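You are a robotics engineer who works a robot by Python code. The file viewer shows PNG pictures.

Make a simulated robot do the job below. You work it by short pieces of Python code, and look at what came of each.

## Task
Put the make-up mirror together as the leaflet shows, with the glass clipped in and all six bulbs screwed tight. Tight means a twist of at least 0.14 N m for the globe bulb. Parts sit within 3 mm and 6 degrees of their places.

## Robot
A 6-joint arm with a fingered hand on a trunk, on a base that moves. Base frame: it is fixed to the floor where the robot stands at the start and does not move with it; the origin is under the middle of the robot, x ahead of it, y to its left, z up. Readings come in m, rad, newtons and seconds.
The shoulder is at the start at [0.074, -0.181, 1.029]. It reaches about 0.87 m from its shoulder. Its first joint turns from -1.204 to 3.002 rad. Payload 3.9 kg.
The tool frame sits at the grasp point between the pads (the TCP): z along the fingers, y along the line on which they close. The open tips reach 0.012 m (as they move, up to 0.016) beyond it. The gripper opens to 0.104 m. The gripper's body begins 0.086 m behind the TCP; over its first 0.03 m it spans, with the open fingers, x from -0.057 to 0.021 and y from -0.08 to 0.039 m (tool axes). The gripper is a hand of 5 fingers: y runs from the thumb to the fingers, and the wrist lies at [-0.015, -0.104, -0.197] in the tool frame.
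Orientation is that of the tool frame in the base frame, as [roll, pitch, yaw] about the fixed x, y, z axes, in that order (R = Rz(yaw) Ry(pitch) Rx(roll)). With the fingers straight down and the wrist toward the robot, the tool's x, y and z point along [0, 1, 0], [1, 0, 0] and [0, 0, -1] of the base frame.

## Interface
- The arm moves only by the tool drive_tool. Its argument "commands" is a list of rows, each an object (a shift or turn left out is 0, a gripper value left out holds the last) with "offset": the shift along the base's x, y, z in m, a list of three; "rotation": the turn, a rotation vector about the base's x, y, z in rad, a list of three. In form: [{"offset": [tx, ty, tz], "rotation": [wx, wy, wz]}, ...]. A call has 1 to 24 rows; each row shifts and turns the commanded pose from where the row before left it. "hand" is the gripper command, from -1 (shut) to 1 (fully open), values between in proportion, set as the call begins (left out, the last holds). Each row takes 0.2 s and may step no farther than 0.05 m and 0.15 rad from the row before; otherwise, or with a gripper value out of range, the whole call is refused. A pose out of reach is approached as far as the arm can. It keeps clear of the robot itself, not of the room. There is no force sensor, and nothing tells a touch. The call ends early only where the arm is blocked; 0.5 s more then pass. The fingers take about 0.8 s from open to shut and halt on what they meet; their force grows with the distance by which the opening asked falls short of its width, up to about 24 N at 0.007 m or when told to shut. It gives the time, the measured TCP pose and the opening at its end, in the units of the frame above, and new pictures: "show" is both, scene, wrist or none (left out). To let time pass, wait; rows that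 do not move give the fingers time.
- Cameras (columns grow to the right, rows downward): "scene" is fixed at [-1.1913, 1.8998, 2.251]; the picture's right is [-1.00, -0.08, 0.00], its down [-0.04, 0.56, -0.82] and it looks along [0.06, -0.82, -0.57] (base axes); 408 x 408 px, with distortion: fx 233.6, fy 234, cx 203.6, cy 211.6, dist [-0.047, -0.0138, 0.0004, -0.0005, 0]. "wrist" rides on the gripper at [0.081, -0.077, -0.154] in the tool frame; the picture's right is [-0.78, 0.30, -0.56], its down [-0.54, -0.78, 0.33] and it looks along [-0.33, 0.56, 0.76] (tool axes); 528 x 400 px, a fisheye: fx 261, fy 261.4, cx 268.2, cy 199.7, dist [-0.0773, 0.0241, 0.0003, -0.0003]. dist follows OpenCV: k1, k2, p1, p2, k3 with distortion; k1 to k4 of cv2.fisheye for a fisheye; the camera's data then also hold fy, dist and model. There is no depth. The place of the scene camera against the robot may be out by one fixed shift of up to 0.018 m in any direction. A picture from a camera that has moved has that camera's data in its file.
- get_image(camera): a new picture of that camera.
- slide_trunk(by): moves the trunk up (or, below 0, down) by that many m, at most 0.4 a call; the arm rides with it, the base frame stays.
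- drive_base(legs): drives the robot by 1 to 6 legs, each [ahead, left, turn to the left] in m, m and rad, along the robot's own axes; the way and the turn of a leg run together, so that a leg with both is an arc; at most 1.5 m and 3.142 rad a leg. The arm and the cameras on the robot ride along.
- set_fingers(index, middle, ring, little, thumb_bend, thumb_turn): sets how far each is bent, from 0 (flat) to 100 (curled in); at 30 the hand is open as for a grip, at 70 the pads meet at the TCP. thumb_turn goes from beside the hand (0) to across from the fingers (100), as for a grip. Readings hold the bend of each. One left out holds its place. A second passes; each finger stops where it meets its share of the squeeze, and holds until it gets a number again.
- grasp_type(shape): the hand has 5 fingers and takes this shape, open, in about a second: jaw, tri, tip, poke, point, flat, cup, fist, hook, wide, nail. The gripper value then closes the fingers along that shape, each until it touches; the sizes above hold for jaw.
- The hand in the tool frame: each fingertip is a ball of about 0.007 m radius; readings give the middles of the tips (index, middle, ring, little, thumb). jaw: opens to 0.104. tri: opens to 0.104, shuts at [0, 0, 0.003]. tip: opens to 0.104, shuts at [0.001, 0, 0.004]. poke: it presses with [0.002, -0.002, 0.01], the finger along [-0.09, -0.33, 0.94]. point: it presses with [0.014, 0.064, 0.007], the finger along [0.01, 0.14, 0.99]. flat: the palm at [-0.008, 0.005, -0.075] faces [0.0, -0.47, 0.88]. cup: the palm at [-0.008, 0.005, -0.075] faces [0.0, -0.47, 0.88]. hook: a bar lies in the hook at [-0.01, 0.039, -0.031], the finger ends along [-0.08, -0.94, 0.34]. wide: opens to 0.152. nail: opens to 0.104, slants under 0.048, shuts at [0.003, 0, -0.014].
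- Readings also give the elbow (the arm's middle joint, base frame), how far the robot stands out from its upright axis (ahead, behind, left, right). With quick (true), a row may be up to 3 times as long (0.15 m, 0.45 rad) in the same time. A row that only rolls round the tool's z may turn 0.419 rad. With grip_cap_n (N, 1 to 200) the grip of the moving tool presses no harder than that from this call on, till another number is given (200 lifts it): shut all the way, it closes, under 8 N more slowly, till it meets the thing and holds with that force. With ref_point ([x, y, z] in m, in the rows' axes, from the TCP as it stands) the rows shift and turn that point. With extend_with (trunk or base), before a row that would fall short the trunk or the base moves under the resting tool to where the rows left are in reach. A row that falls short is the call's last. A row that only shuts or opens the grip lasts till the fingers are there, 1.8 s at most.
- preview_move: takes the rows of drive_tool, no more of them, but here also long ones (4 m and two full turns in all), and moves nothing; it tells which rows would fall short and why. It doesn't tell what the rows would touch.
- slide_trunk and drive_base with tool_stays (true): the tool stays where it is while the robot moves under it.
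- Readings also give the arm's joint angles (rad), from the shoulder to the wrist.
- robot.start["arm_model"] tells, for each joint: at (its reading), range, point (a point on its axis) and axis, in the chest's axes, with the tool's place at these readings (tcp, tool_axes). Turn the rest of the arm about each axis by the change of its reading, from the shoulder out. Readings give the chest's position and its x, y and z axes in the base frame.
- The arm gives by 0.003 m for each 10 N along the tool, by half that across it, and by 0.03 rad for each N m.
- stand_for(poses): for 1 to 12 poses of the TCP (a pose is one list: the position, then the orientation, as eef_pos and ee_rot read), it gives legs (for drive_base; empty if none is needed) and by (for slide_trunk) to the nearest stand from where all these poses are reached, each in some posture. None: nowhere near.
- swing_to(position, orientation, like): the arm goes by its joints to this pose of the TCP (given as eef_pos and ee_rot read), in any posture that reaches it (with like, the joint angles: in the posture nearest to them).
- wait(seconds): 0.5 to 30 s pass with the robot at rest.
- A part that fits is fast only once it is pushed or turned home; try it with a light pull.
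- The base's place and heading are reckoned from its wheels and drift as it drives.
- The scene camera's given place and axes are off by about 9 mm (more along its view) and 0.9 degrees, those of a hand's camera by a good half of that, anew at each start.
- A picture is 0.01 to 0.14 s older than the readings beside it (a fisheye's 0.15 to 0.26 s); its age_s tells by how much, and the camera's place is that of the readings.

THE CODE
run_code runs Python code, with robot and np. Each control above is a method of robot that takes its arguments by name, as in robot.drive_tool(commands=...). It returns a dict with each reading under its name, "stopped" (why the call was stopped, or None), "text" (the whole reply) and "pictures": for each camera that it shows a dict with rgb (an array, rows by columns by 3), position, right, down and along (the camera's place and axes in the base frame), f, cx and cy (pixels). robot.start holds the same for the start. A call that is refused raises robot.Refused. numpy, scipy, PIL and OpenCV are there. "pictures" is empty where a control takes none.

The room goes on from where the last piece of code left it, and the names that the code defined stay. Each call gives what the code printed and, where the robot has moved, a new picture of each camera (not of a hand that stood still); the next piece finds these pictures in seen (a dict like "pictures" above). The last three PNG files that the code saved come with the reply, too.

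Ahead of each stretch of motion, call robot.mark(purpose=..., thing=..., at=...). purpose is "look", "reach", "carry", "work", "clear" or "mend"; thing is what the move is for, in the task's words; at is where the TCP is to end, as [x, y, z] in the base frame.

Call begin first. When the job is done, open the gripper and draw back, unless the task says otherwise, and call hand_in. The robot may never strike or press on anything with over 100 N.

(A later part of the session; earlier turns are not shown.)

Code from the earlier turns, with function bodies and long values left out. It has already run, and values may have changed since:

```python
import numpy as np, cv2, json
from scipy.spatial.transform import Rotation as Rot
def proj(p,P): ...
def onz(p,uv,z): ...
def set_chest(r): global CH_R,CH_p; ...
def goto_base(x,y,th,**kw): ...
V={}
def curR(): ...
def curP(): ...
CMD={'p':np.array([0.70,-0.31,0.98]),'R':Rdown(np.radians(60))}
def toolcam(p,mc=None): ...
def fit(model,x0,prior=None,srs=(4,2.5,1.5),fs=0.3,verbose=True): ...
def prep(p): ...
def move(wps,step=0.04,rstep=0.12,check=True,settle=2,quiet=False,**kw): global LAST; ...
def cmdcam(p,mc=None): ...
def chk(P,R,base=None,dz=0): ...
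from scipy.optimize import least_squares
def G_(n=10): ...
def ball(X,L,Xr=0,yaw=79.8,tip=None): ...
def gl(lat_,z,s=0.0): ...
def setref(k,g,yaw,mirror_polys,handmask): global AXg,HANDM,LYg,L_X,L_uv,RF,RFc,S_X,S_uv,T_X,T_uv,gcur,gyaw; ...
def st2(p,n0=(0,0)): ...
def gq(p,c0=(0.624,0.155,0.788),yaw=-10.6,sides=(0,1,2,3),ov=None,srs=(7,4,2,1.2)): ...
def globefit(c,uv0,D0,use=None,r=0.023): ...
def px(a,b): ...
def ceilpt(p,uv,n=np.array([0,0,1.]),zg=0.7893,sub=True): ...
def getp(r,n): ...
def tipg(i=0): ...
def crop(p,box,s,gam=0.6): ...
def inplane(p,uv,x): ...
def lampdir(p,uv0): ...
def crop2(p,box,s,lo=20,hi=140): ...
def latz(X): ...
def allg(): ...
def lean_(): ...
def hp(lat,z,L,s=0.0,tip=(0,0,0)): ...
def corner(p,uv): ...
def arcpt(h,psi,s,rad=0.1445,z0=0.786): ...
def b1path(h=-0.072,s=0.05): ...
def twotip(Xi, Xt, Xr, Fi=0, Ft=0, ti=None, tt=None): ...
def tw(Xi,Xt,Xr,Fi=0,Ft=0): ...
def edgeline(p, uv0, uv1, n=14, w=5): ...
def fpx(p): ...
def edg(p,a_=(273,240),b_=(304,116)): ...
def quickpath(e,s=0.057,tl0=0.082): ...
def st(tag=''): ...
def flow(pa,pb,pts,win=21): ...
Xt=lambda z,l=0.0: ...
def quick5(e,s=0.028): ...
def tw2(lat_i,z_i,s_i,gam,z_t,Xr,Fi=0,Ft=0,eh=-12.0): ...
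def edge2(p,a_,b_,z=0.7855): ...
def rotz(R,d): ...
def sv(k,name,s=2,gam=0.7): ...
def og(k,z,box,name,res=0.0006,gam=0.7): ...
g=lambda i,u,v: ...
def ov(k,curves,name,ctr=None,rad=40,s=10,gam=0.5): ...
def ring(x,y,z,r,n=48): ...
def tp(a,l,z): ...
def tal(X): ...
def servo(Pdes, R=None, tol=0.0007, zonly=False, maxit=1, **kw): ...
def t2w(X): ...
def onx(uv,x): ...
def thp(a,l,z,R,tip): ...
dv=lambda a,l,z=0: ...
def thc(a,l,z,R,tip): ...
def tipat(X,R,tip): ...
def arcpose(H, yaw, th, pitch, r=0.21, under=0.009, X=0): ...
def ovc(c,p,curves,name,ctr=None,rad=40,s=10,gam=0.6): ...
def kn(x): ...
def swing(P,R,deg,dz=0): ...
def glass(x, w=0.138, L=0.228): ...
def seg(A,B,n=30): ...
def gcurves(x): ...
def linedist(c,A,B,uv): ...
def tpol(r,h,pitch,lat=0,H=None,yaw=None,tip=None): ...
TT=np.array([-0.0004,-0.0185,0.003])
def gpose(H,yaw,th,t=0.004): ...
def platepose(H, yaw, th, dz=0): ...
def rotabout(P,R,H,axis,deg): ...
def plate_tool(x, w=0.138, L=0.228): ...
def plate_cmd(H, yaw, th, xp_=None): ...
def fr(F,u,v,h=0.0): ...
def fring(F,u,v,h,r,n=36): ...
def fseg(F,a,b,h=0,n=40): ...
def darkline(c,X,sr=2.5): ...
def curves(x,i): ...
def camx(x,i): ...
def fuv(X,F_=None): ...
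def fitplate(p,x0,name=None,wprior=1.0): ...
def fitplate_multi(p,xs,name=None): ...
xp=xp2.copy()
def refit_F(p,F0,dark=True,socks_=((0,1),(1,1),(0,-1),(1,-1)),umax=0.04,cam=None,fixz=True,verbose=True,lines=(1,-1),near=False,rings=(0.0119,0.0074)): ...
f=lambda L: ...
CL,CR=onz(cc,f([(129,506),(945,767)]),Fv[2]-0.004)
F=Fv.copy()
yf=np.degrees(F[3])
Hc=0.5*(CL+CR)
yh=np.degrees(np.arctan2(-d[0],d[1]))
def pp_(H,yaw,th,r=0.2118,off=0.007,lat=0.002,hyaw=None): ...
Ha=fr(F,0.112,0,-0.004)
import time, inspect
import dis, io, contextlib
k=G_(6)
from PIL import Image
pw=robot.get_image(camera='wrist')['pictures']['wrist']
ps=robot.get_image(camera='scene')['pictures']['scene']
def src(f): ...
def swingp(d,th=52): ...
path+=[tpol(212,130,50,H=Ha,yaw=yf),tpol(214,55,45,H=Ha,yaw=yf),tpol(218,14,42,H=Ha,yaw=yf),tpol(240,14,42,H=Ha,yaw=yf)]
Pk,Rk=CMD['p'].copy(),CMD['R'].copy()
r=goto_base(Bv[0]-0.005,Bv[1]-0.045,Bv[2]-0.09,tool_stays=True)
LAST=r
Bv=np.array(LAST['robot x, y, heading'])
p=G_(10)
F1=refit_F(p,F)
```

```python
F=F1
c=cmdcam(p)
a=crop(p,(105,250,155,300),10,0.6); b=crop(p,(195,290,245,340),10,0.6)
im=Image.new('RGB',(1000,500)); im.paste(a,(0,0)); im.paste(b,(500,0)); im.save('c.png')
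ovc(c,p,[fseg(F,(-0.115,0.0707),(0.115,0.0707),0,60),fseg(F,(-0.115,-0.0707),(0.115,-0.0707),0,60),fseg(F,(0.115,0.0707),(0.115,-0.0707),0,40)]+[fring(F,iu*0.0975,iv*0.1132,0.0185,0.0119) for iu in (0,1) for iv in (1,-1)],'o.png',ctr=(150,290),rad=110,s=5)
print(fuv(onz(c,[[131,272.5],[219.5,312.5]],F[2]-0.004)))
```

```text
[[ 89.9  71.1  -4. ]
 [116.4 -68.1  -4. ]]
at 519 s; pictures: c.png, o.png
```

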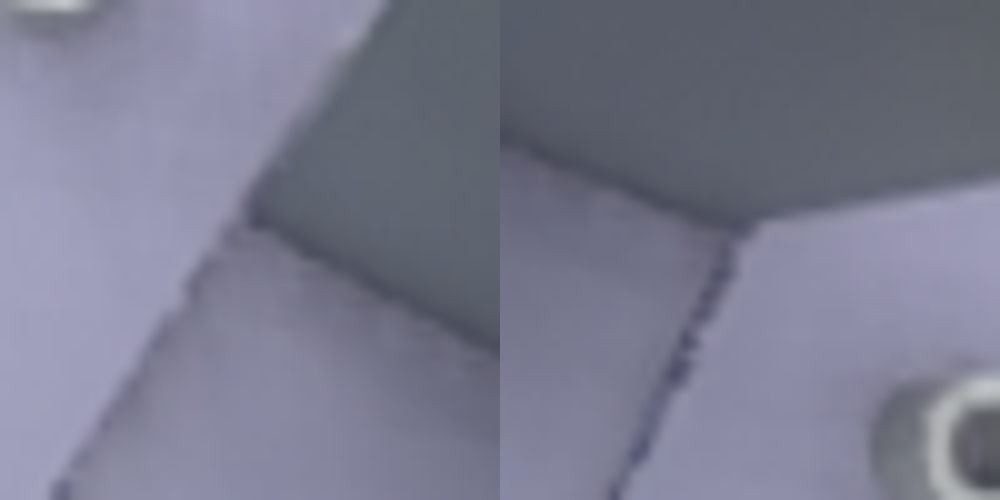

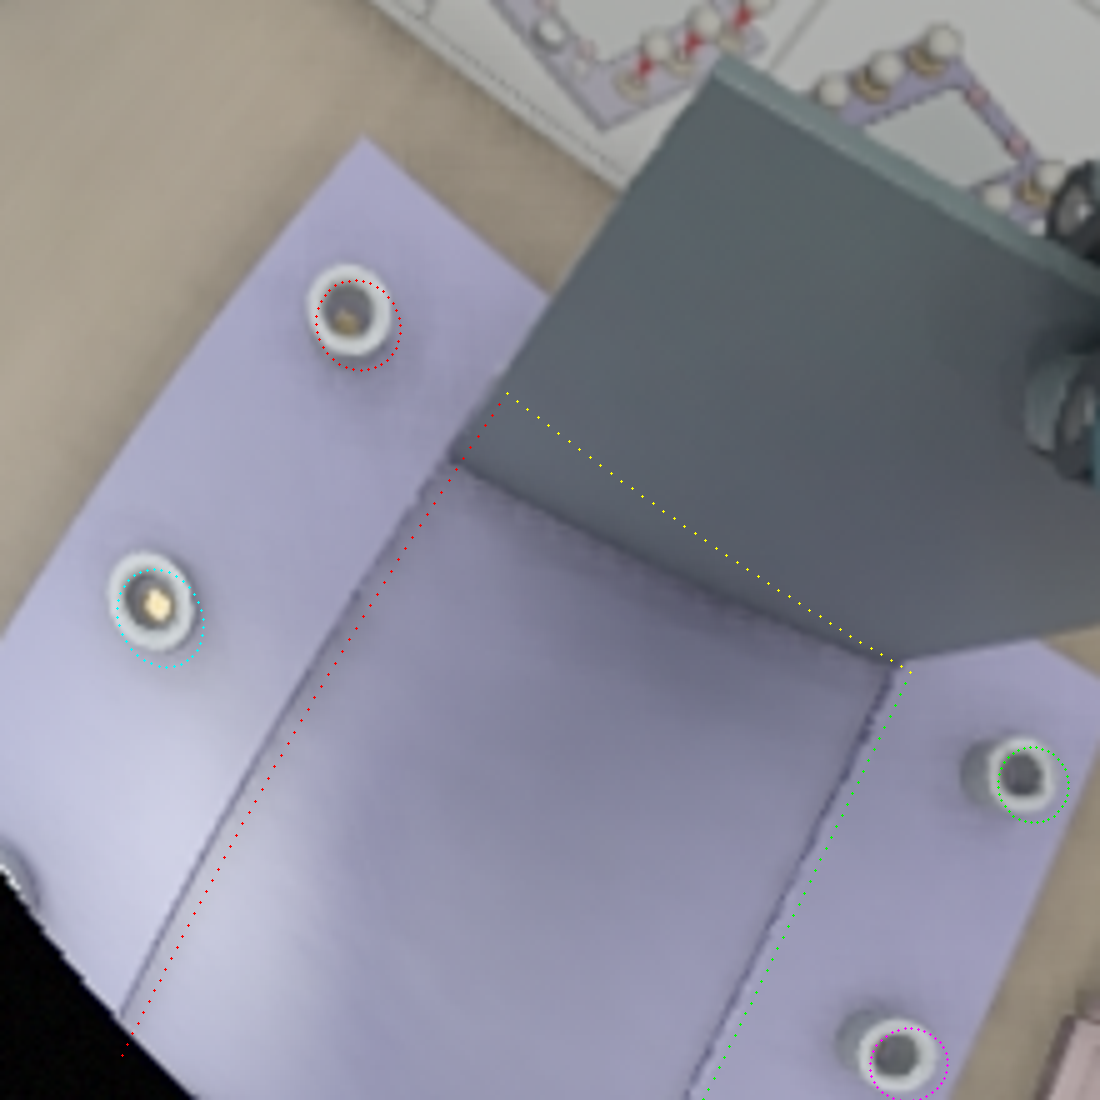

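```python
def refit_multi(p,F0,rng=0.004,**kw):
    res=[]
    for du in (-rng,0,rng):
        for dv_ in (-rng,0,rng):
            x=np.array(F0,float); x[0]+=du; x[1]+=dv_
            buf=io.StringIO()
            with contextlib.redirect_stdout(buf): y=refit_F(p,x,**kw)
            t=buf.getvalue().split(); res.append((float(t[-2])-0.002*int(t[-1]),y,buf.getvalue()))
    res.sort(key=lambda a:a[0]); print(res[0][2],res[1][2],end=''); return res[0][1]
Fa=refit_multi(p,F); Fb=refit_multi(p,Fa,fixz=False)
c2=dict(p); c2['cp']=Pk; c2['cR']=Rk
Fc=refit_multi(c2,Fa); Fd=refit_multi(c2,Fc,fixz=False)
print(fuv(onz(c,[[129.7,271.5],[219.5,312.8]],Fa[2]-0.004),Fa))
print(fuv(onz(cmdcam(c2),[[129.7,271.5],[219.5,312.8]],Fc[2]-0.004),Fc))
```

```text
F [ 0.6149 -0.3865  0.8047] -10.1 med 0.58 333
 F [ 0.6149 -0.3865  0.8047] -10.1 med 0.59 333
F [ 0.615  -0.3865  0.8044] -10.08 med 0.55 326
 F [ 0.6149 -0.3865  0.8046] -10.11 med 0.58 334
F [ 0.6135 -0.3877  0.8042] -10.18 med 0.57 333
 F [ 0.6135 -0.3877  0.8042] -10.18 med 0.58 333
F [ 0.6136 -0.3878  0.8038] -10.15 med 0.53 323
 F [ 0.6135 -0.3878  0.8041] -10.18 med 0.57 332
[[ 88.3  68.9  -4. ]
 [114.7 -72.9  -4. ]]
[[ 88.3  68.9  -4. ]
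 [114.8 -73.   -4. ]]
at 519 s; pictures: none, as the robot has not moved
```

```python
F=Fa
print(xp)
a=crop(p,(160,170,210,220),10,0.6); b=crop(p,(240,280,290,330),10,0.6)
im=Image.new('RGB',(1000,500)); im.paste(a,(0,0)); im.paste(b,(500,0)); im.save('c.png')
xn=fitplate_multi(p,xp,'o.png'); print(np.round(xn,4))
Cw=CMD['p']+plate_tool(xn)@CMD['R'].T; print(fuv(Cw,F))
```

```text
[-0.0022 -0.0052 -0.0191  0.0828 -0.0022  0.1344]
[-0.0036 -0.0033 -0.0223  0.1385  0.0242 -0.0597]
[[ 94.2  68.7 232.5]
 [ 84.9  71.    4.7]
 [109.7 -64.8   2.3]
 [119.1 -67.1 230.1]]
at 519 s; pictures: c.png, o.png
```

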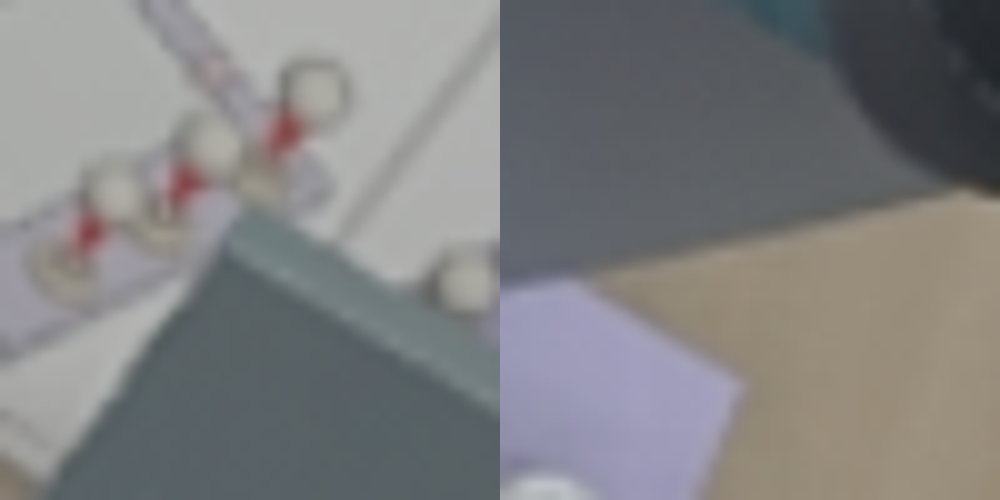

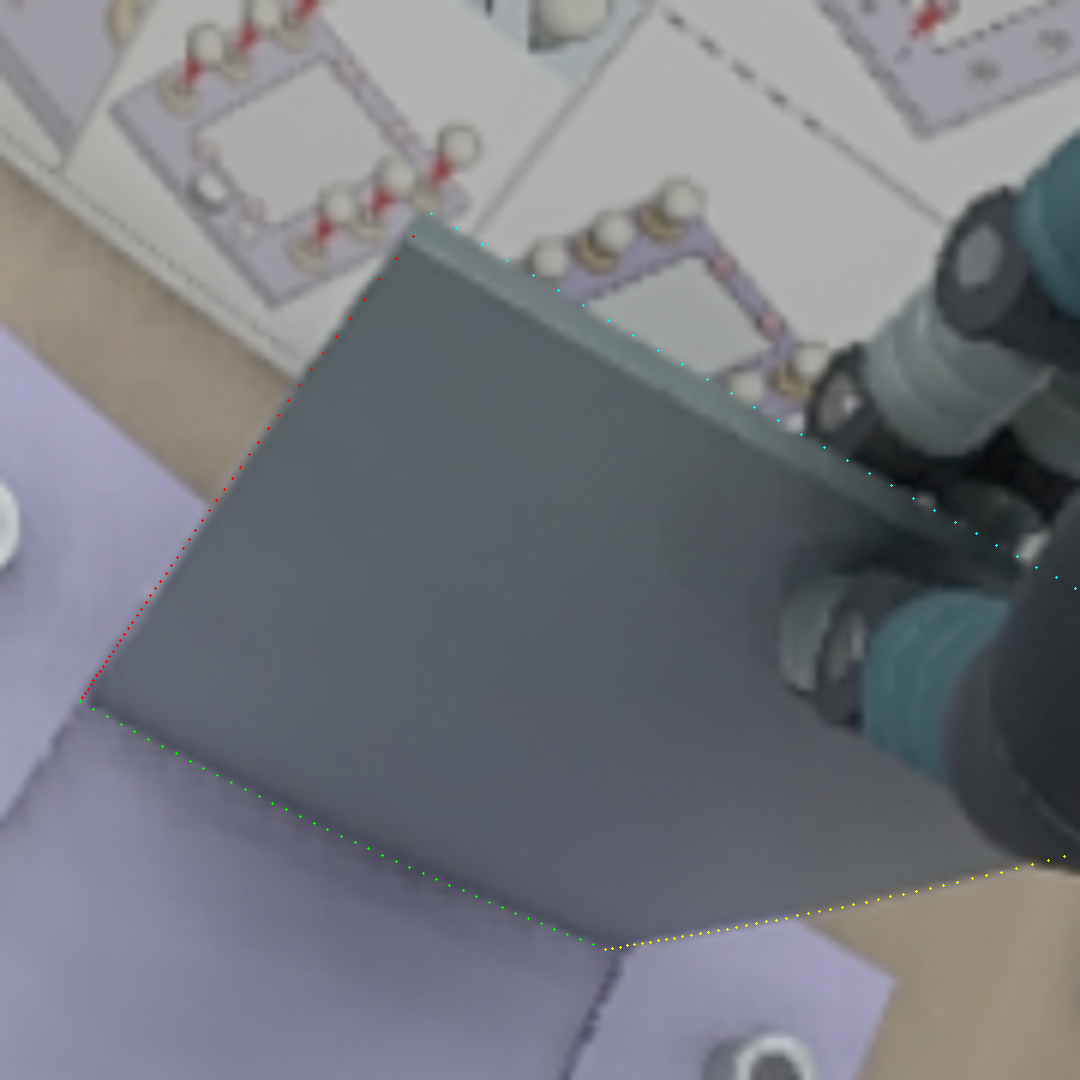

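```python
tc=prep(toolcam(p))
def cornerfit(tc,x0,pts,lines,wth=1.0):
    def f(x):
        C=plate_tool(x); r=[]
        for i,uv in pts: r+=list((proj(tc,C[i])[0]-uv)/0.5)
        for i,j,uv in lines: r+=list(linedist(tc,C[i],C[j],np.array(uv))/0.3)
        R=Rot.from_rotvec(x[3:6]).as_matrix(); th=np.array(LAST['fingertips'][4]); r.append(((th-x[:3])@R[:,1]+0.0041)/0.001*wth)
        return np.array(r)
    s=least_squares(f,x0,x_scale=0.001); return s.x,s.fun
pts=[(0,(182.3,193.8)),(1,(129.5,271.3)),(2,(218.5,312.8))]
lines=[(2,3,[(240-0.5,308.9-0.5),(283-0.5,299.3-0.5)]),(0,3,[(209.5,210.0)]),(1,2,[(154.5,284.8),(194.5,303.2)])]
for w_ in (1,0):
    xn,res=cornerfit(tc,xn,pts,lines,w_); print(np.round(xn,4),np.round(res,1)); Cw=CMD['p']+plate_tool(xn)@CMD['R'].T; print(fuv(Cw,F))
xn,res=cornerfit(tc,xn,pts,lines,1)
C=plate_tool(xn); ovc(tc,p,[seg(C[0],C[1],50),seg(C[1],C[2],40),seg(C[2],C[3],60),seg(C[0],C[3],50)],'o.png',ctr=(205,245),rad=90,s=6);
```

```text
[-0.0029 -0.004  -0.0193  0.1278  0.0058 -0.0664] [-0.5  0.1  1.4  1.9 -2.1 -1.3  0.3 -1.   0.5 -0.1  0.6  0.1]
[[ 93.4  69.3 228.1]
 [ 87.1  67.7   0.2]
 [112.7 -67.9   0.4]
 [119.  -66.3 228.3]]
[-0.0029 -0.004  -0.0193  0.1277  0.0058 -0.0666] [-0.5  0.1  1.4  1.9 -2.1 -1.4  0.3 -1.1  0.5 -0.1  0.6  0. ]
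[[ 93.3  69.3 228.1]
 [ 87.   67.7   0.2]
 [112.7 -67.8   0.4]
 [119.  -66.3 228.4]]
at 519 s; pictures: o.png
```

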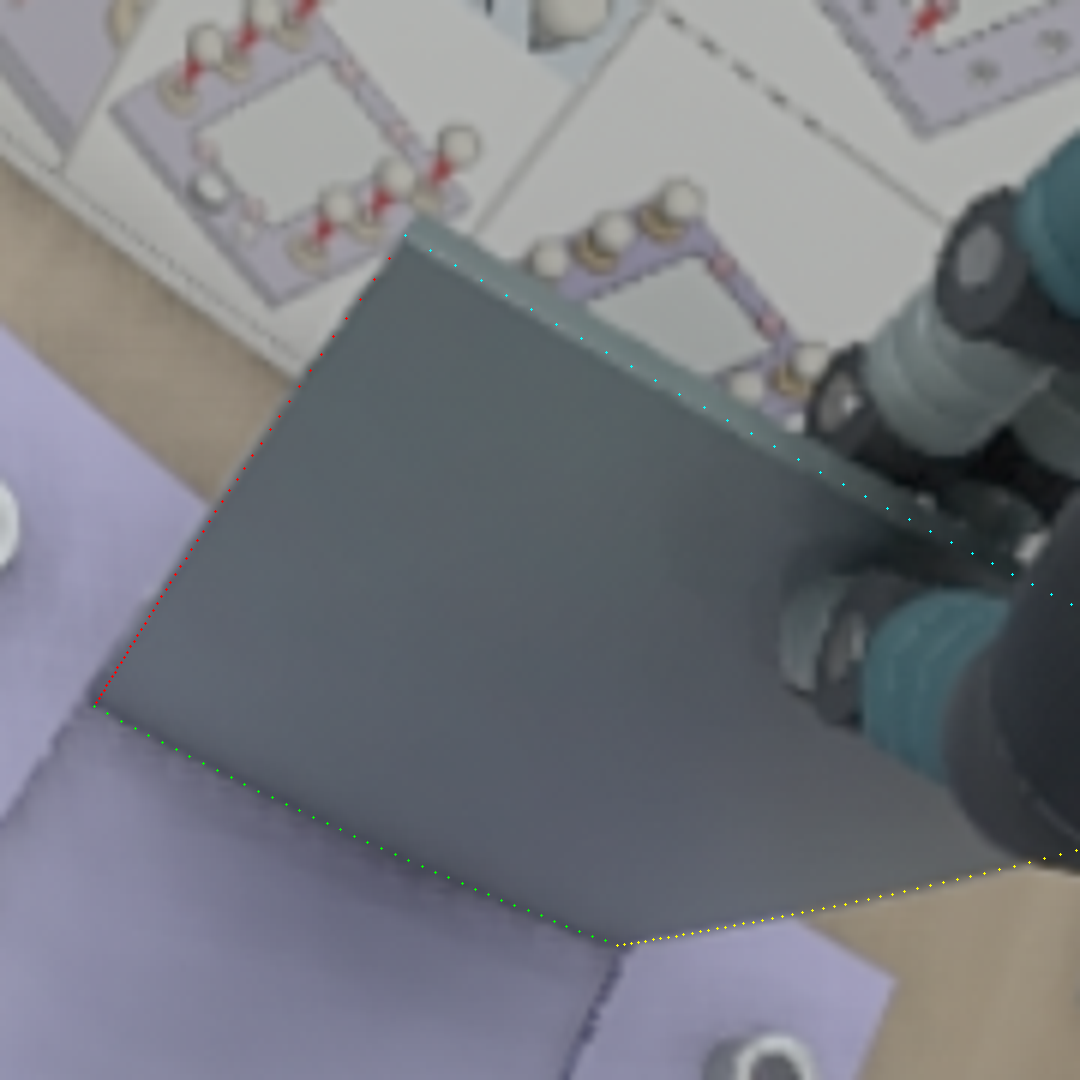

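```python
xp=xn.copy()
Hc=fr(F,0.098,0.0,-0.004); yh=np.degrees(F[3])+10.7; yf=np.degrees(F[3])
# present offsets of the TCP to the plate
Rp=Rot.from_rotvec(xp[3:6]).as_matrix(); b_=0.5*(plate_tool(xp)[1]+plate_tool(xp)[2]); print('TCP from hinge, plate axes (lat,n,-r)',Rp.T@(-b_))
wps=[pp_(Hc,yh,th,r=r_,off=0.0065,lat=0.003,hyaw=-3) for th,r_ in ((90,0.2095),(84,0.2080),(77,0.2075))]
print([np.round(w[0],4) for w in wps],CMD['p'])
robot.mark(purpose='carry',thing='glass',at=list(wps[-1][0]))
move(wps,step=0.012,rstep=0.06,settle=3,hand=-1,grip_cap_n=12)
p=G_(10); sv(p['k'],'w.png'); F=refit_multi(p,F,rng=0.002); print(LAST['fingertips'])
```

```text
TCP from hinge, plate axes (lat,n,-r) [ 0.0024  0.0066 -0.2094]
[array([ 0.7178, -0.4006,  1.0102]), array([ 0.696 , -0.4008,  1.0082]), array([ 0.671 , -0.4011,  1.0043])] [ 0.7257 -0.4012  1.0141]
t 521.4 pos [ 0.6694 -0.4007  1.0094] err [-1.6  0.4  5.1] rot [-3.  -0.5 -0.4] gap 0.0003 q [ 0.2   0.72  1.73  0.26 -1.15  0.61]
F [ 0.6151 -0.3862  0.8017] -10.03 med 0.54 355
 F [ 0.6151 -0.3861  0.8016] -10.01 med 0.57 355
[[0.0082, 0.0012, 0.003], [-0.0105, 0.002, 0.0026], [-0.0246, -0.004, -0.0666], [-0.0365, -0.005, -0.0711], [0.0014, -0.0123, 0.0033]]
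at 521 s; pictures: scene, wrist, w.png
```

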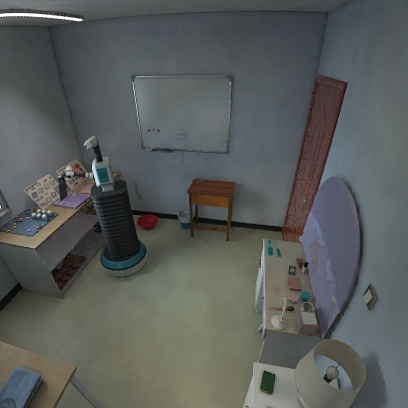

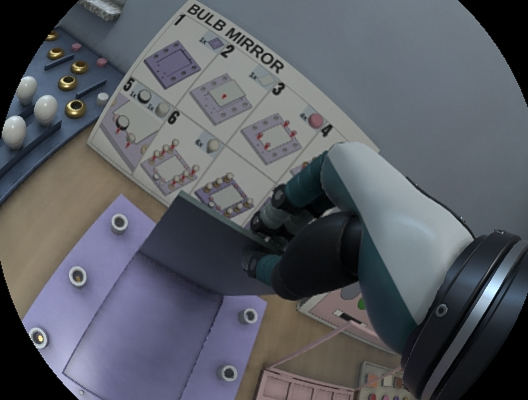

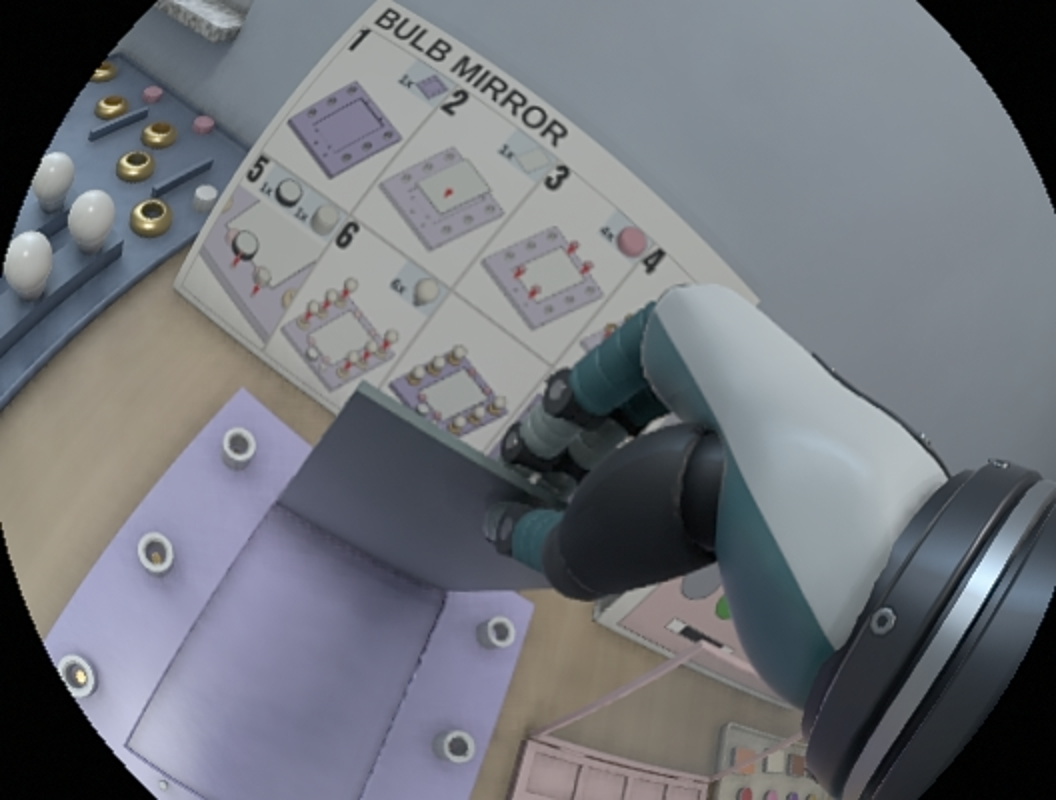

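```python
F=refit_multi(p,F,rng=0.001,fixz=False,socks_=((0,1),(1,1),(0,-1),(1,-1),(-1,1)),near=True)
c=cmdcam(p)
a=crop(p,(115,228,165,278),10,0.6); b=crop(p,(197,272,247,322),10,0.6)
im=Image.new('RGB',(1000,500)); im.paste(a,(0,0)); im.paste(b,(500,0)); im.save('c.png')
ovc(c,p,[fseg(F,(-0.115,0.0707),(0.115,0.0707),0,40),fseg(F,(-0.115,-0.0707),(0.115,-0.0707),0,40),fseg(F,(0.115,0.0707),(0.115,-0.0707),0,30),fseg(F,(-0.115,0.0707),(-0.115,-0.0707),0,30)]+[fring(F,iu*0.0975,iv*0.1132,0.0185,0.0119) for iu in (-1,0,1) for iv in (1,-1)],'o.png',ctr=(150,290),rad=115,s=5);
```

```text
F [ 0.6152 -0.3862  0.8009] -9.99 med 0.58 400
 F [ 0.6152 -0.3862  0.8009] -9.99 med 0.59 400
at 521 s; pictures: c.png, o.png
```

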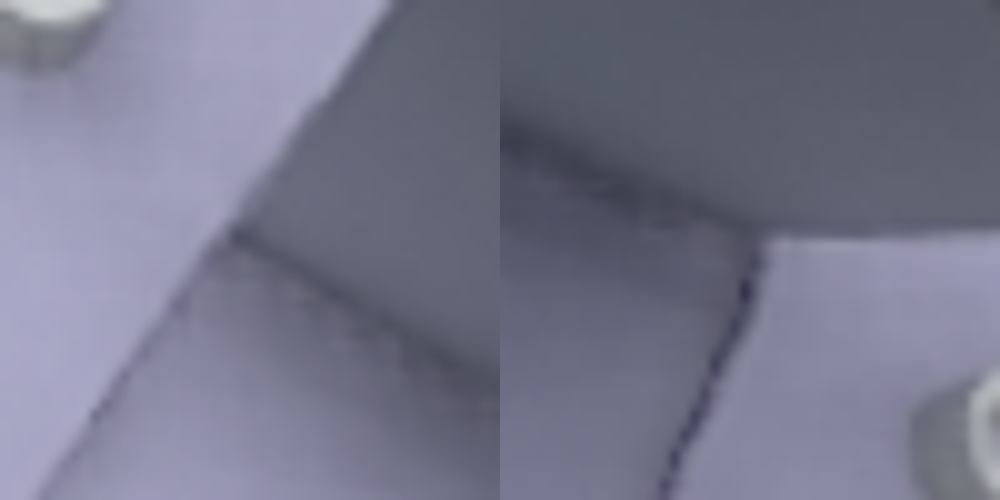

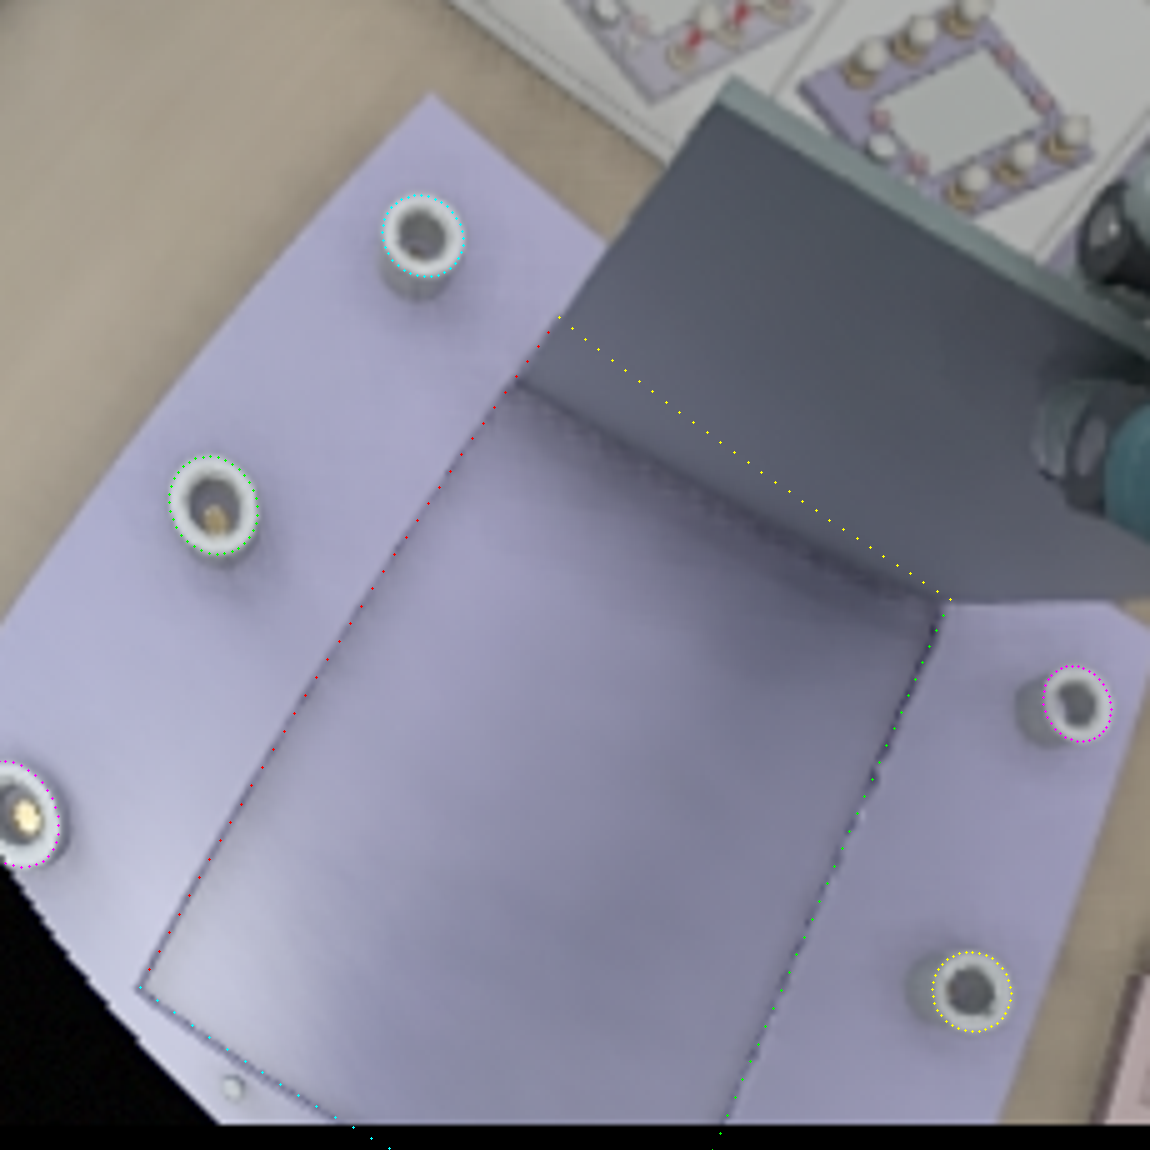

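```python
for h in (0,-0.004):
    X=onz(c,[[137.9,251.0],[222.4,295.2]],F[2]+h); print(fuv(X,F),np.linalg.norm(X[0]-X[1]))
a=crop(p,(155,170,205,220),10,0.6); b=crop(p,(235,270,285,320),10,0.6)
im=Image.new('RGB',(1000,500)); im.paste(a,(0,0)); im.paste(b,(500,0)); im.save('c.png')
print(fuv(c['position'],F))
```

```text
[[ 90.1  69.7   0. ]
 [111.8 -68.1   0. ]] 0.1394829409845433
[[ 91.9  69.9  -4. ]
 [113.8 -69.6  -4. ]] 0.14115693290975412
[-57.5  54.  333.3]
at 521 s; pictures: c.png
```

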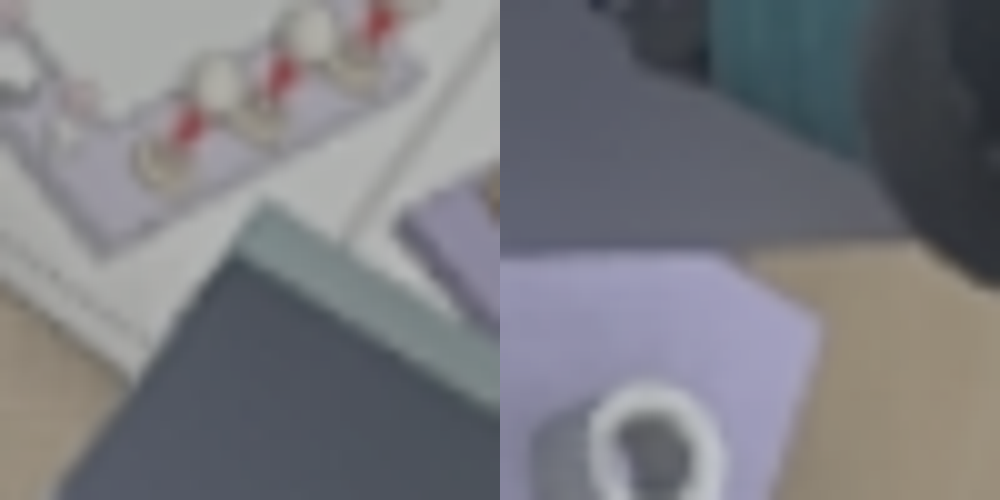

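```python
tc=prep(toolcam(p))
pts=[(0,(177.7,194.6)),(1,(137.9,251.0)),(2,(222.0,295.2))]
lines=[(2,3,[(234.5,295.0),(274.5,293.6)]),(0,3,[(204.5,210.6)]),(1,2,[(164.5,266.8),(196.5,283.3)]),(0,1,[(160.3,219.5)])]
xn,res=cornerfit(tc,xn,pts,lines,1); print(np.round(xn,4),np.round(res,1)); Cw=CMD['p']+plate_tool(xn)@CMD['R'].T; print(fuv(Cw,F))
def fitplate2(p,x0,name=None):
    tc=prep(toolcam(p))
    def cur(x):
        C=plate_tool(x); return [seg(C[0],C[1],50),seg(C[1],C[2],40),seg(C[2],C[3],60),seg(C[0],C[3],50)]
    t=lambda n,a,b: (np.linspace(0,1,n)>=a)&(np.linspace(0,1,n)<=b)
    def model(x):
        c=cur(x); return [(tc,c[0],False,dict(use=t(50,0.03,0.97))),(tc,c[1],False,dict(use=t(40,0.04,0.96))),(tc,c[2],False,dict(use=t(60,0.03,0.4))),(tc,c[3],False,dict(use=t(50,0.02,0.3)))]
    def prior(x):
        R=Rot.from_rotvec(x[3:6]).as_matrix(); th=np.array(LAST['fingertips'][4]); return np.array([((th-x[:3])@R[:,1]+0.0041)/0.001])
    x=fit(model,x0,prior,srs=(1.5,1.2),verbose=True)
    if name: ovc(tc,p,cur(x),name,ctr=(205,245),rad=90,s=6)
    return x
x2=fitplate2(p,xn,'o.png'); print(np.round(x2,4)); print(fuv(CMD['p']+plate_tool(x2)@CMD['R'].T,F))
```

```text
[-0.0012 -0.008  -0.0202 -0.0195  0.008  -0.0386] [ 1.  -0.1  0.2  1.3 -0.2 -0.4  0.1 -0.5 -0.4  0.2  0.4 -0.9 -0.6]
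[[ 34.4  60.4 221.2]
 [ 89.3  69.    0.1]
 [111.5 -67.2   0.3]
 [ 56.6 -75.8 221.4]]
fit n 118 med px 0.145 inl 0.89
[-0.0012 -0.0103 -0.0235 -0.0354  0.0139 -0.0274]
[[ 32.   60.1 224.4]
 [ 90.3  70.6   4.3]
 [111.1 -65.8   3.3]
 [ 52.9 -76.3 223.5]]
at 521 s; pictures: o.png
```

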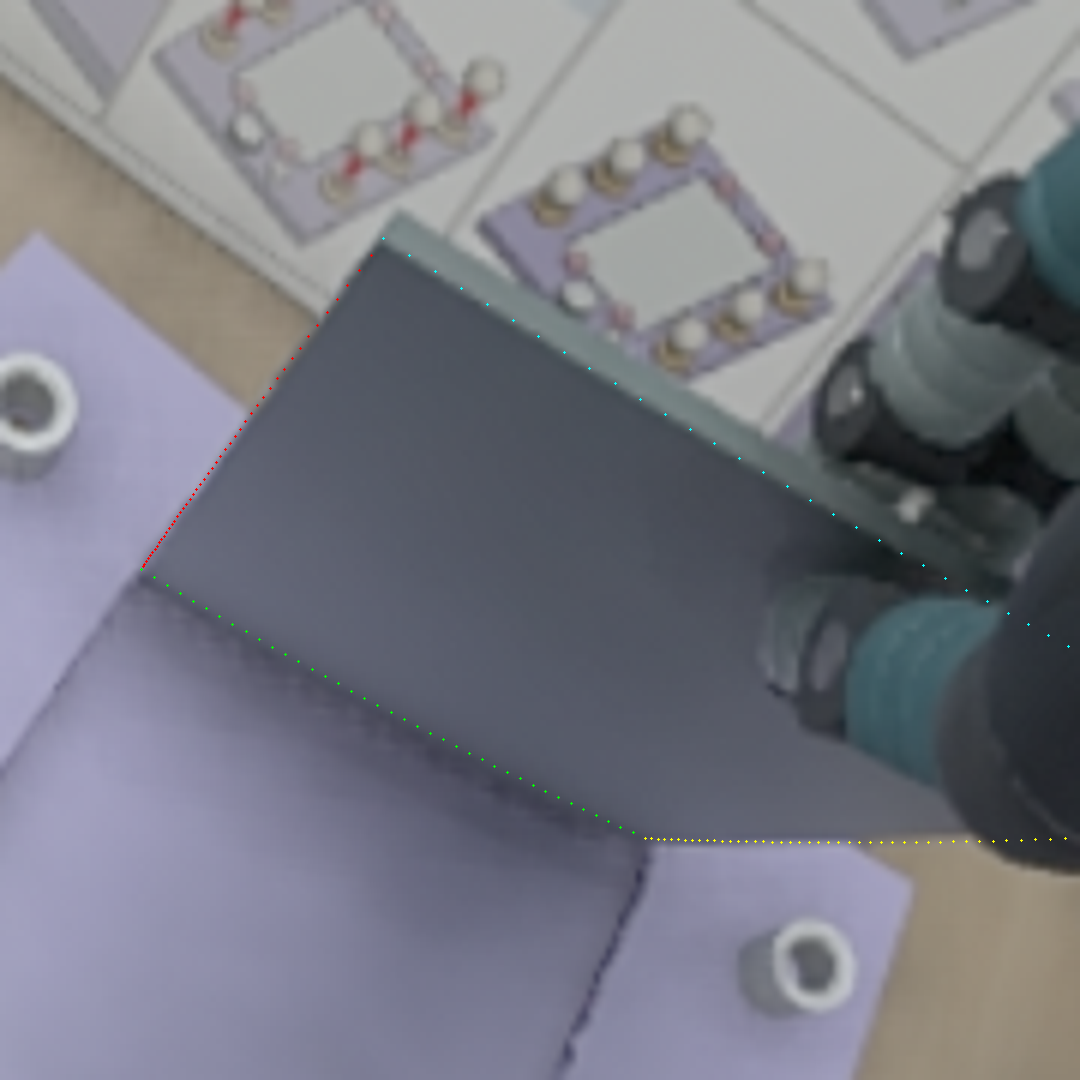

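```python
F[2]=0.8047; yf=np.degrees(F[3]); xp=xn.copy()
yh=yf+8.5
Rp=Rot.from_rotvec(xp[3:6]).as_matrix(); b_=0.5*(plate_tool(xp)[1]+plate_tool(xp)[2]); print('TCP from hinge',Rp.T@(-b_))
wps=[pp_(fr(F,u_,v_,h_),yh,th,r=0.2078,off=0.0075,lat=0.001,hyaw=-3) for th,u_,v_,h_ in ((70,0.099,0.0005,-0.001),(62,0.097,0.0,-0.002),(55,0.095,-0.0005,-0.002))]
print([np.round(w[0],4) for w in wps],CMD['p'])
robot.mark(purpose='carry',thing='glass',at=list(wps[-1][0]))
move(wps,step=0.015,rstep=0.07,settle=3)
p=G_(10); sv(p['k'],'w.png'); F2=refit_multi(p,F,rng=0.002,fixz=False,socks_=((0,1),(1,1),(0,-1),(-1,-1),(-1,1)),near=True); print(LAST['fingertips'])
```

```text
TCP from hinge [ 0.0008  0.0076 -0.2076]
[array([ 0.6488, -0.4002,  1.0015]), array([ 0.6198, -0.3997,  0.9897]), array([ 0.5957, -0.3992,  0.9772])] [ 0.671  -0.4011  1.0043]
t 523.7 pos [ 0.5936 -0.399   0.9788] err [-2.1  0.2  1.6] rot [-0.1 -2.7 -2.4] gap 0.0 q [-0.34  0.76  1.88 -0.51 -0.7   1.36]
F [ 0.6145 -0.3865  0.8033] -9.96 med 0.66 331
 F [ 0.6144 -0.3865  0.8033] -9.96 med 0.66 331
[[0.0082, 0.0012, 0.003], [-0.0105, 0.002, 0.0026], [-0.0246, -0.004, -0.0666], [-0.0365, -0.005, -0.0711], [-0.0003, -0.0123, 0.0031]]
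at 524 s; pictures: scene, wrist, w.png
```

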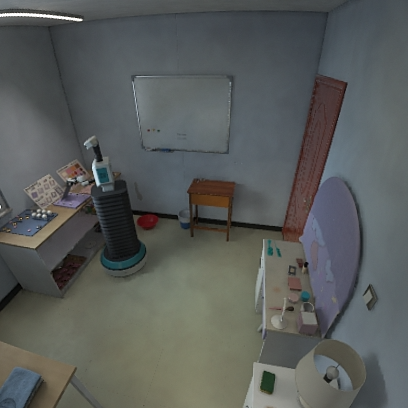

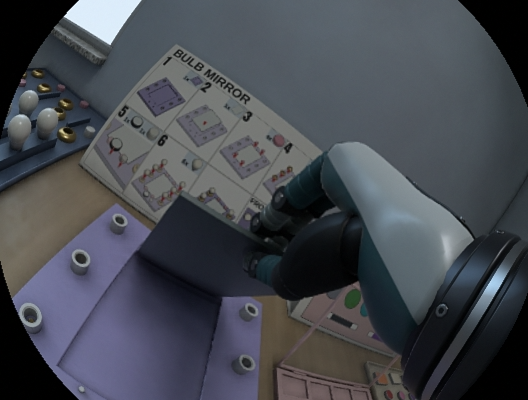

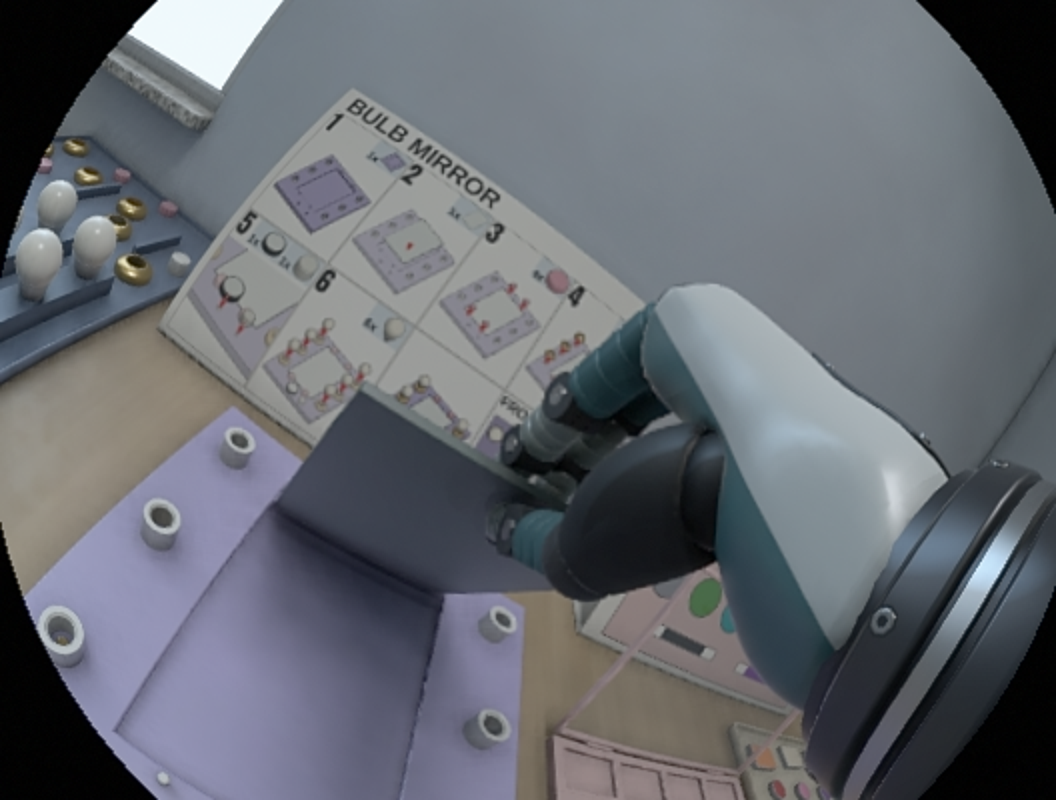

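```python
c=cmdcam(p)
def zoom2(p,ctrs,rad=20,s=12,gam=0.6,name='c.png',stretch=True):
    ims=[]
    for u,v in ctrs:
        u,v=int(u),int(v); a=np.array(p['rgb'],np.float32); a=np.pad(a,((60,60),(60,60),(0,0)))[v+60-rad:v+60+rad,u+60-rad:u+60+rad]
        a=cv2.resize(a,None,fx=s,fy=s,interpolation=cv2.INTER_CUBIC)
        if stretch: lo,hi=np.percentile(a,0.2),np.percentile(a,99.5); a=(a-lo)/(hi-lo+1e-6)
        else: a=a/255
        ims.append((np.clip(a,0,1)**gam*255).astype(np.uint8)); print('box origin',u-rad,v-rad,'scale',s)
    Image.fromarray(np.hstack(ims)).save(name)
zoom2(p,[(140,253),(220,299)],rad=22,s=12,gam=0.8)
ovc(c,p,[fseg(F2,(-0.115,0.0707),(0.115,0.0707),0,30),fseg(F2,(-0.115,-0.0707),(0.115,-0.0707),0,30),fseg(F2,(0.115,0.0707),(0.115,-0.0707),0,20),fseg(F2,(-0.115,0.0707),(-0.115,-0.0707),0,30)]+[fring(F2,iu*0.0975,iv*0.1132,0.0185,0.0119) for iu in (-1,0,1) for iv in (1,-1)],'o.png',ctr=(150,290),rad=115,s=5,gam=0.5);
```

```text
box origin 118 231 scale 12
box origin 198 277 scale 12
at 524 s; pictures: c.png, o.png
```

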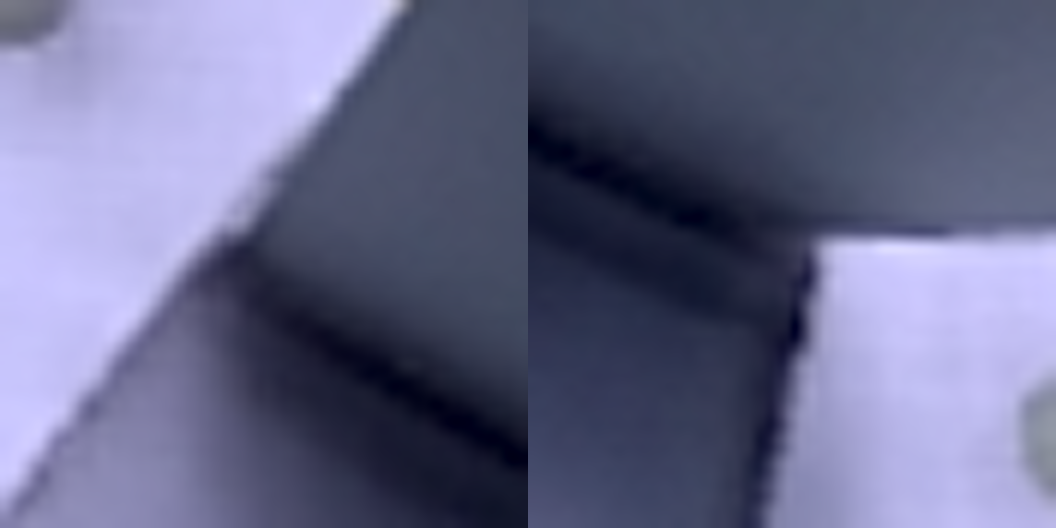

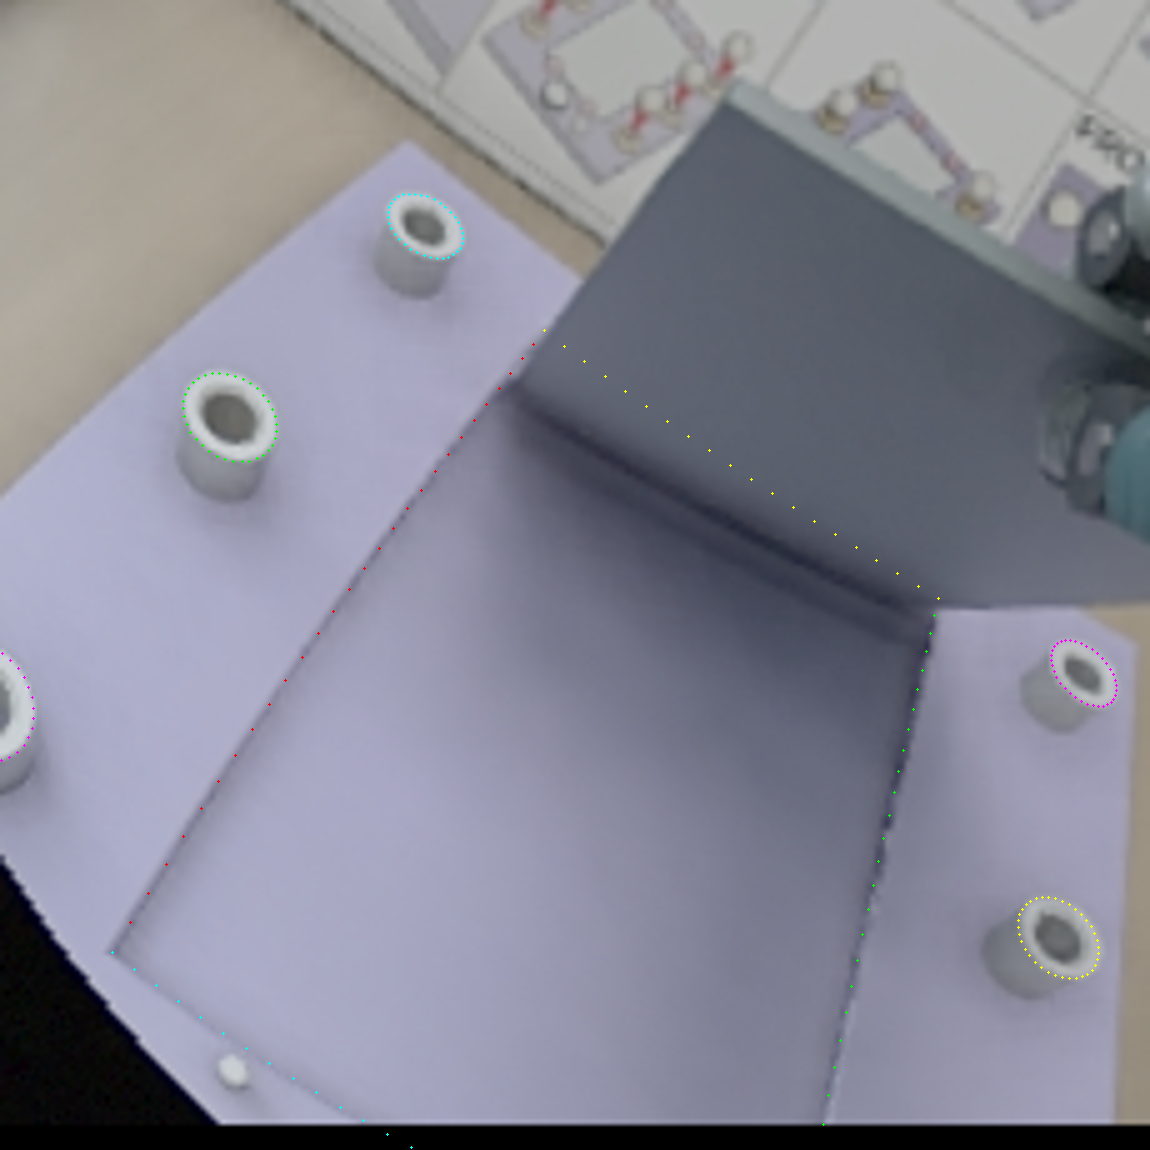

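```python
for h in (0,-0.004):
    X=onz(c,[[138.2,252.0],[220.0,296.8]],F2[2]+h); print(fuv(X,F2),np.linalg.norm(X[0]-X[1]))
print(fuv(c['position'],F2))
tc=prep(toolcam(p))
zoom2(p,[(180,195),(250,295)],rad=25,s=10,gam=0.8)
```

```text
[[ 88.6  66.6   0. ]
 [107.1 -68.1   0. ]] 0.1359935415057561
[[ 92.7  67.1  -4. ]
 [111.5 -69.8  -4. ]] 0.1381324595772736
[-171.8   38.3  254.3]
box origin 155 170 scale 10
box origin 225 270 scale 10
at 524 s; pictures: c.png
```

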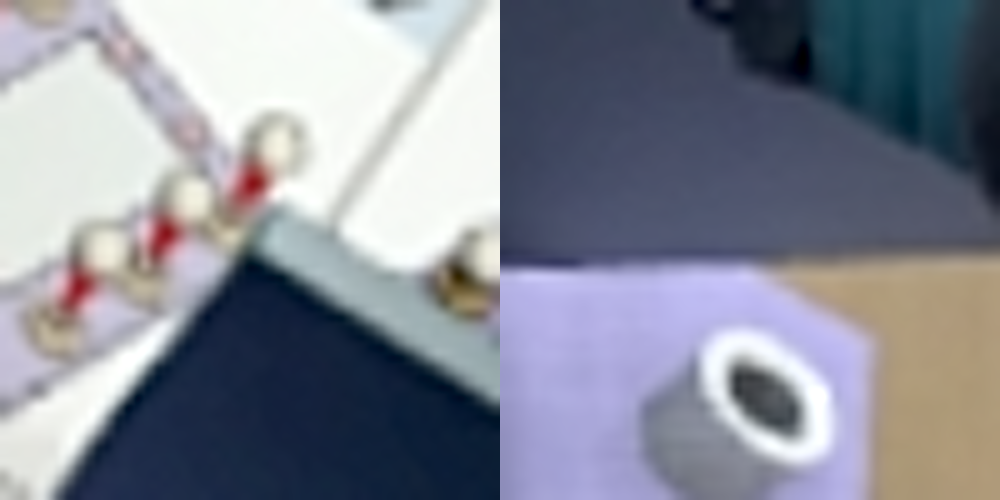

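```python
Hm=fr(F2,0.1021,-0.00135,-0.004); yh=np.degrees(F2[3])+7.8
a=np.array([np.cos(np.radians(yh)),np.sin(np.radians(yh)),0]); l=np.array([-a[1],a[0],0]); d=CMD['p']-Hm
rr=np.hypot(d@a,d[2]); rr_=np.sqrt(rr**2-0.0075**2); print('r',rr_,'lat',d@l,'theta',np.degrees(np.arctan2(d[2],-(d@a))-np.arcsin(0.0075/rr)))
F=F2.copy(); F[2]=0.8045; F[:2]=[0.615,-0.3864]; yf=np.degrees(F[3])
lat_=float(d@l)
wps=[pp_(fr(F,0.107,-0.001,-0.004),yf+4,53,r=rr_-0.0012,off=0.0075,lat=lat_,hyaw=-6),
     pp_(fr(F,0.112,-0.0005,-0.004),yf,50,r=rr_-0.0012,off=0.0075,lat=lat_,hyaw=yf-1),
     pp_(fr(F,0.1125,-0.0005,-0.004),yf,47,r=rr_-0.0012,off=0.0075,lat=lat_,hyaw=yf-1)]
print([np.round(w[0],4) for w in wps],CMD['p'],[chk(*w)[0] for w in wps])
robot.mark(purpose='carry',thing='glass',at=list(wps[-1][0]))
move(wps,step=0.006,rstep=0.04,settle=3)
p=G_(10); sv(p['k'],'w.png'); F2=refit_multi(p,F,rng=0.002,fixz=False,socks_=((0,1),(1,1),(0,-1),(-1,-1),(-1,1)),near=True); print(LAST['fingertips'])
c=cmdcam(p); zoom2(p,[(140,253),(220,299)],rad=22,s=12,gam=0.8)
ovc(c,p,[fseg(F2,(-0.115,0.0707),(0.115,0.0707),0,30),fseg(F2,(-0.115,-0.0707),(0.115,-0.0707),0,30),fseg(F2,(0.112,0.0707),(0.112,-0.0707),-0.004,20),fseg(F2,(-0.115,0.0707),(-0.115,-0.0707),0,30)]+[fring(F2,iu*0.0975,iv*0.1132,0.0185,0.0119) for iu in (-1,0,1) for iv in (1,-1)],'o.png',ctr=(150,290),rad=115,s=5,gam=0.5);
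```

```text
r 0.21410272255913637 lat 0.0017489742656512795 theta 54.16494347641287
[array([ 0.5989, -0.3915,  0.975 ]), array([ 0.5964, -0.3819,  0.9684]), array([ 0.5884, -0.3805,  0.9613])] [ 0.5957 -0.3992  0.9772] [np.float64(0.4), np.float64(0.43), np.float64(0.39)]
t 525.8 pos [ 0.5823 -0.3816  0.9689] err [-6.1 -1.1  7.6] rot [-4.5 -2.3 -4.6] gap 0.0003 q [-0.26  0.5   1.79 -0.91 -0.72  1.48]
F [ 0.6185 -0.3841  0.7974] -9.9 med 0.74 307
 F [ 0.6182 -0.384   0.798 ] -9.89 med 0.73 285
[[0.0071, 0.0009, 0.0025], [-0.0082, 0.0018, 0.0033], [-0.0246, -0.004, -0.0666], [-0.0365, -0.005, -0.0711], [-0.0035, -0.0122, 0.0021]]
box origin 118 231 scale 12
box origin 198 277 scale 12
at 526 s; pictures: scene, wrist, w.png, c.png, o.png
```

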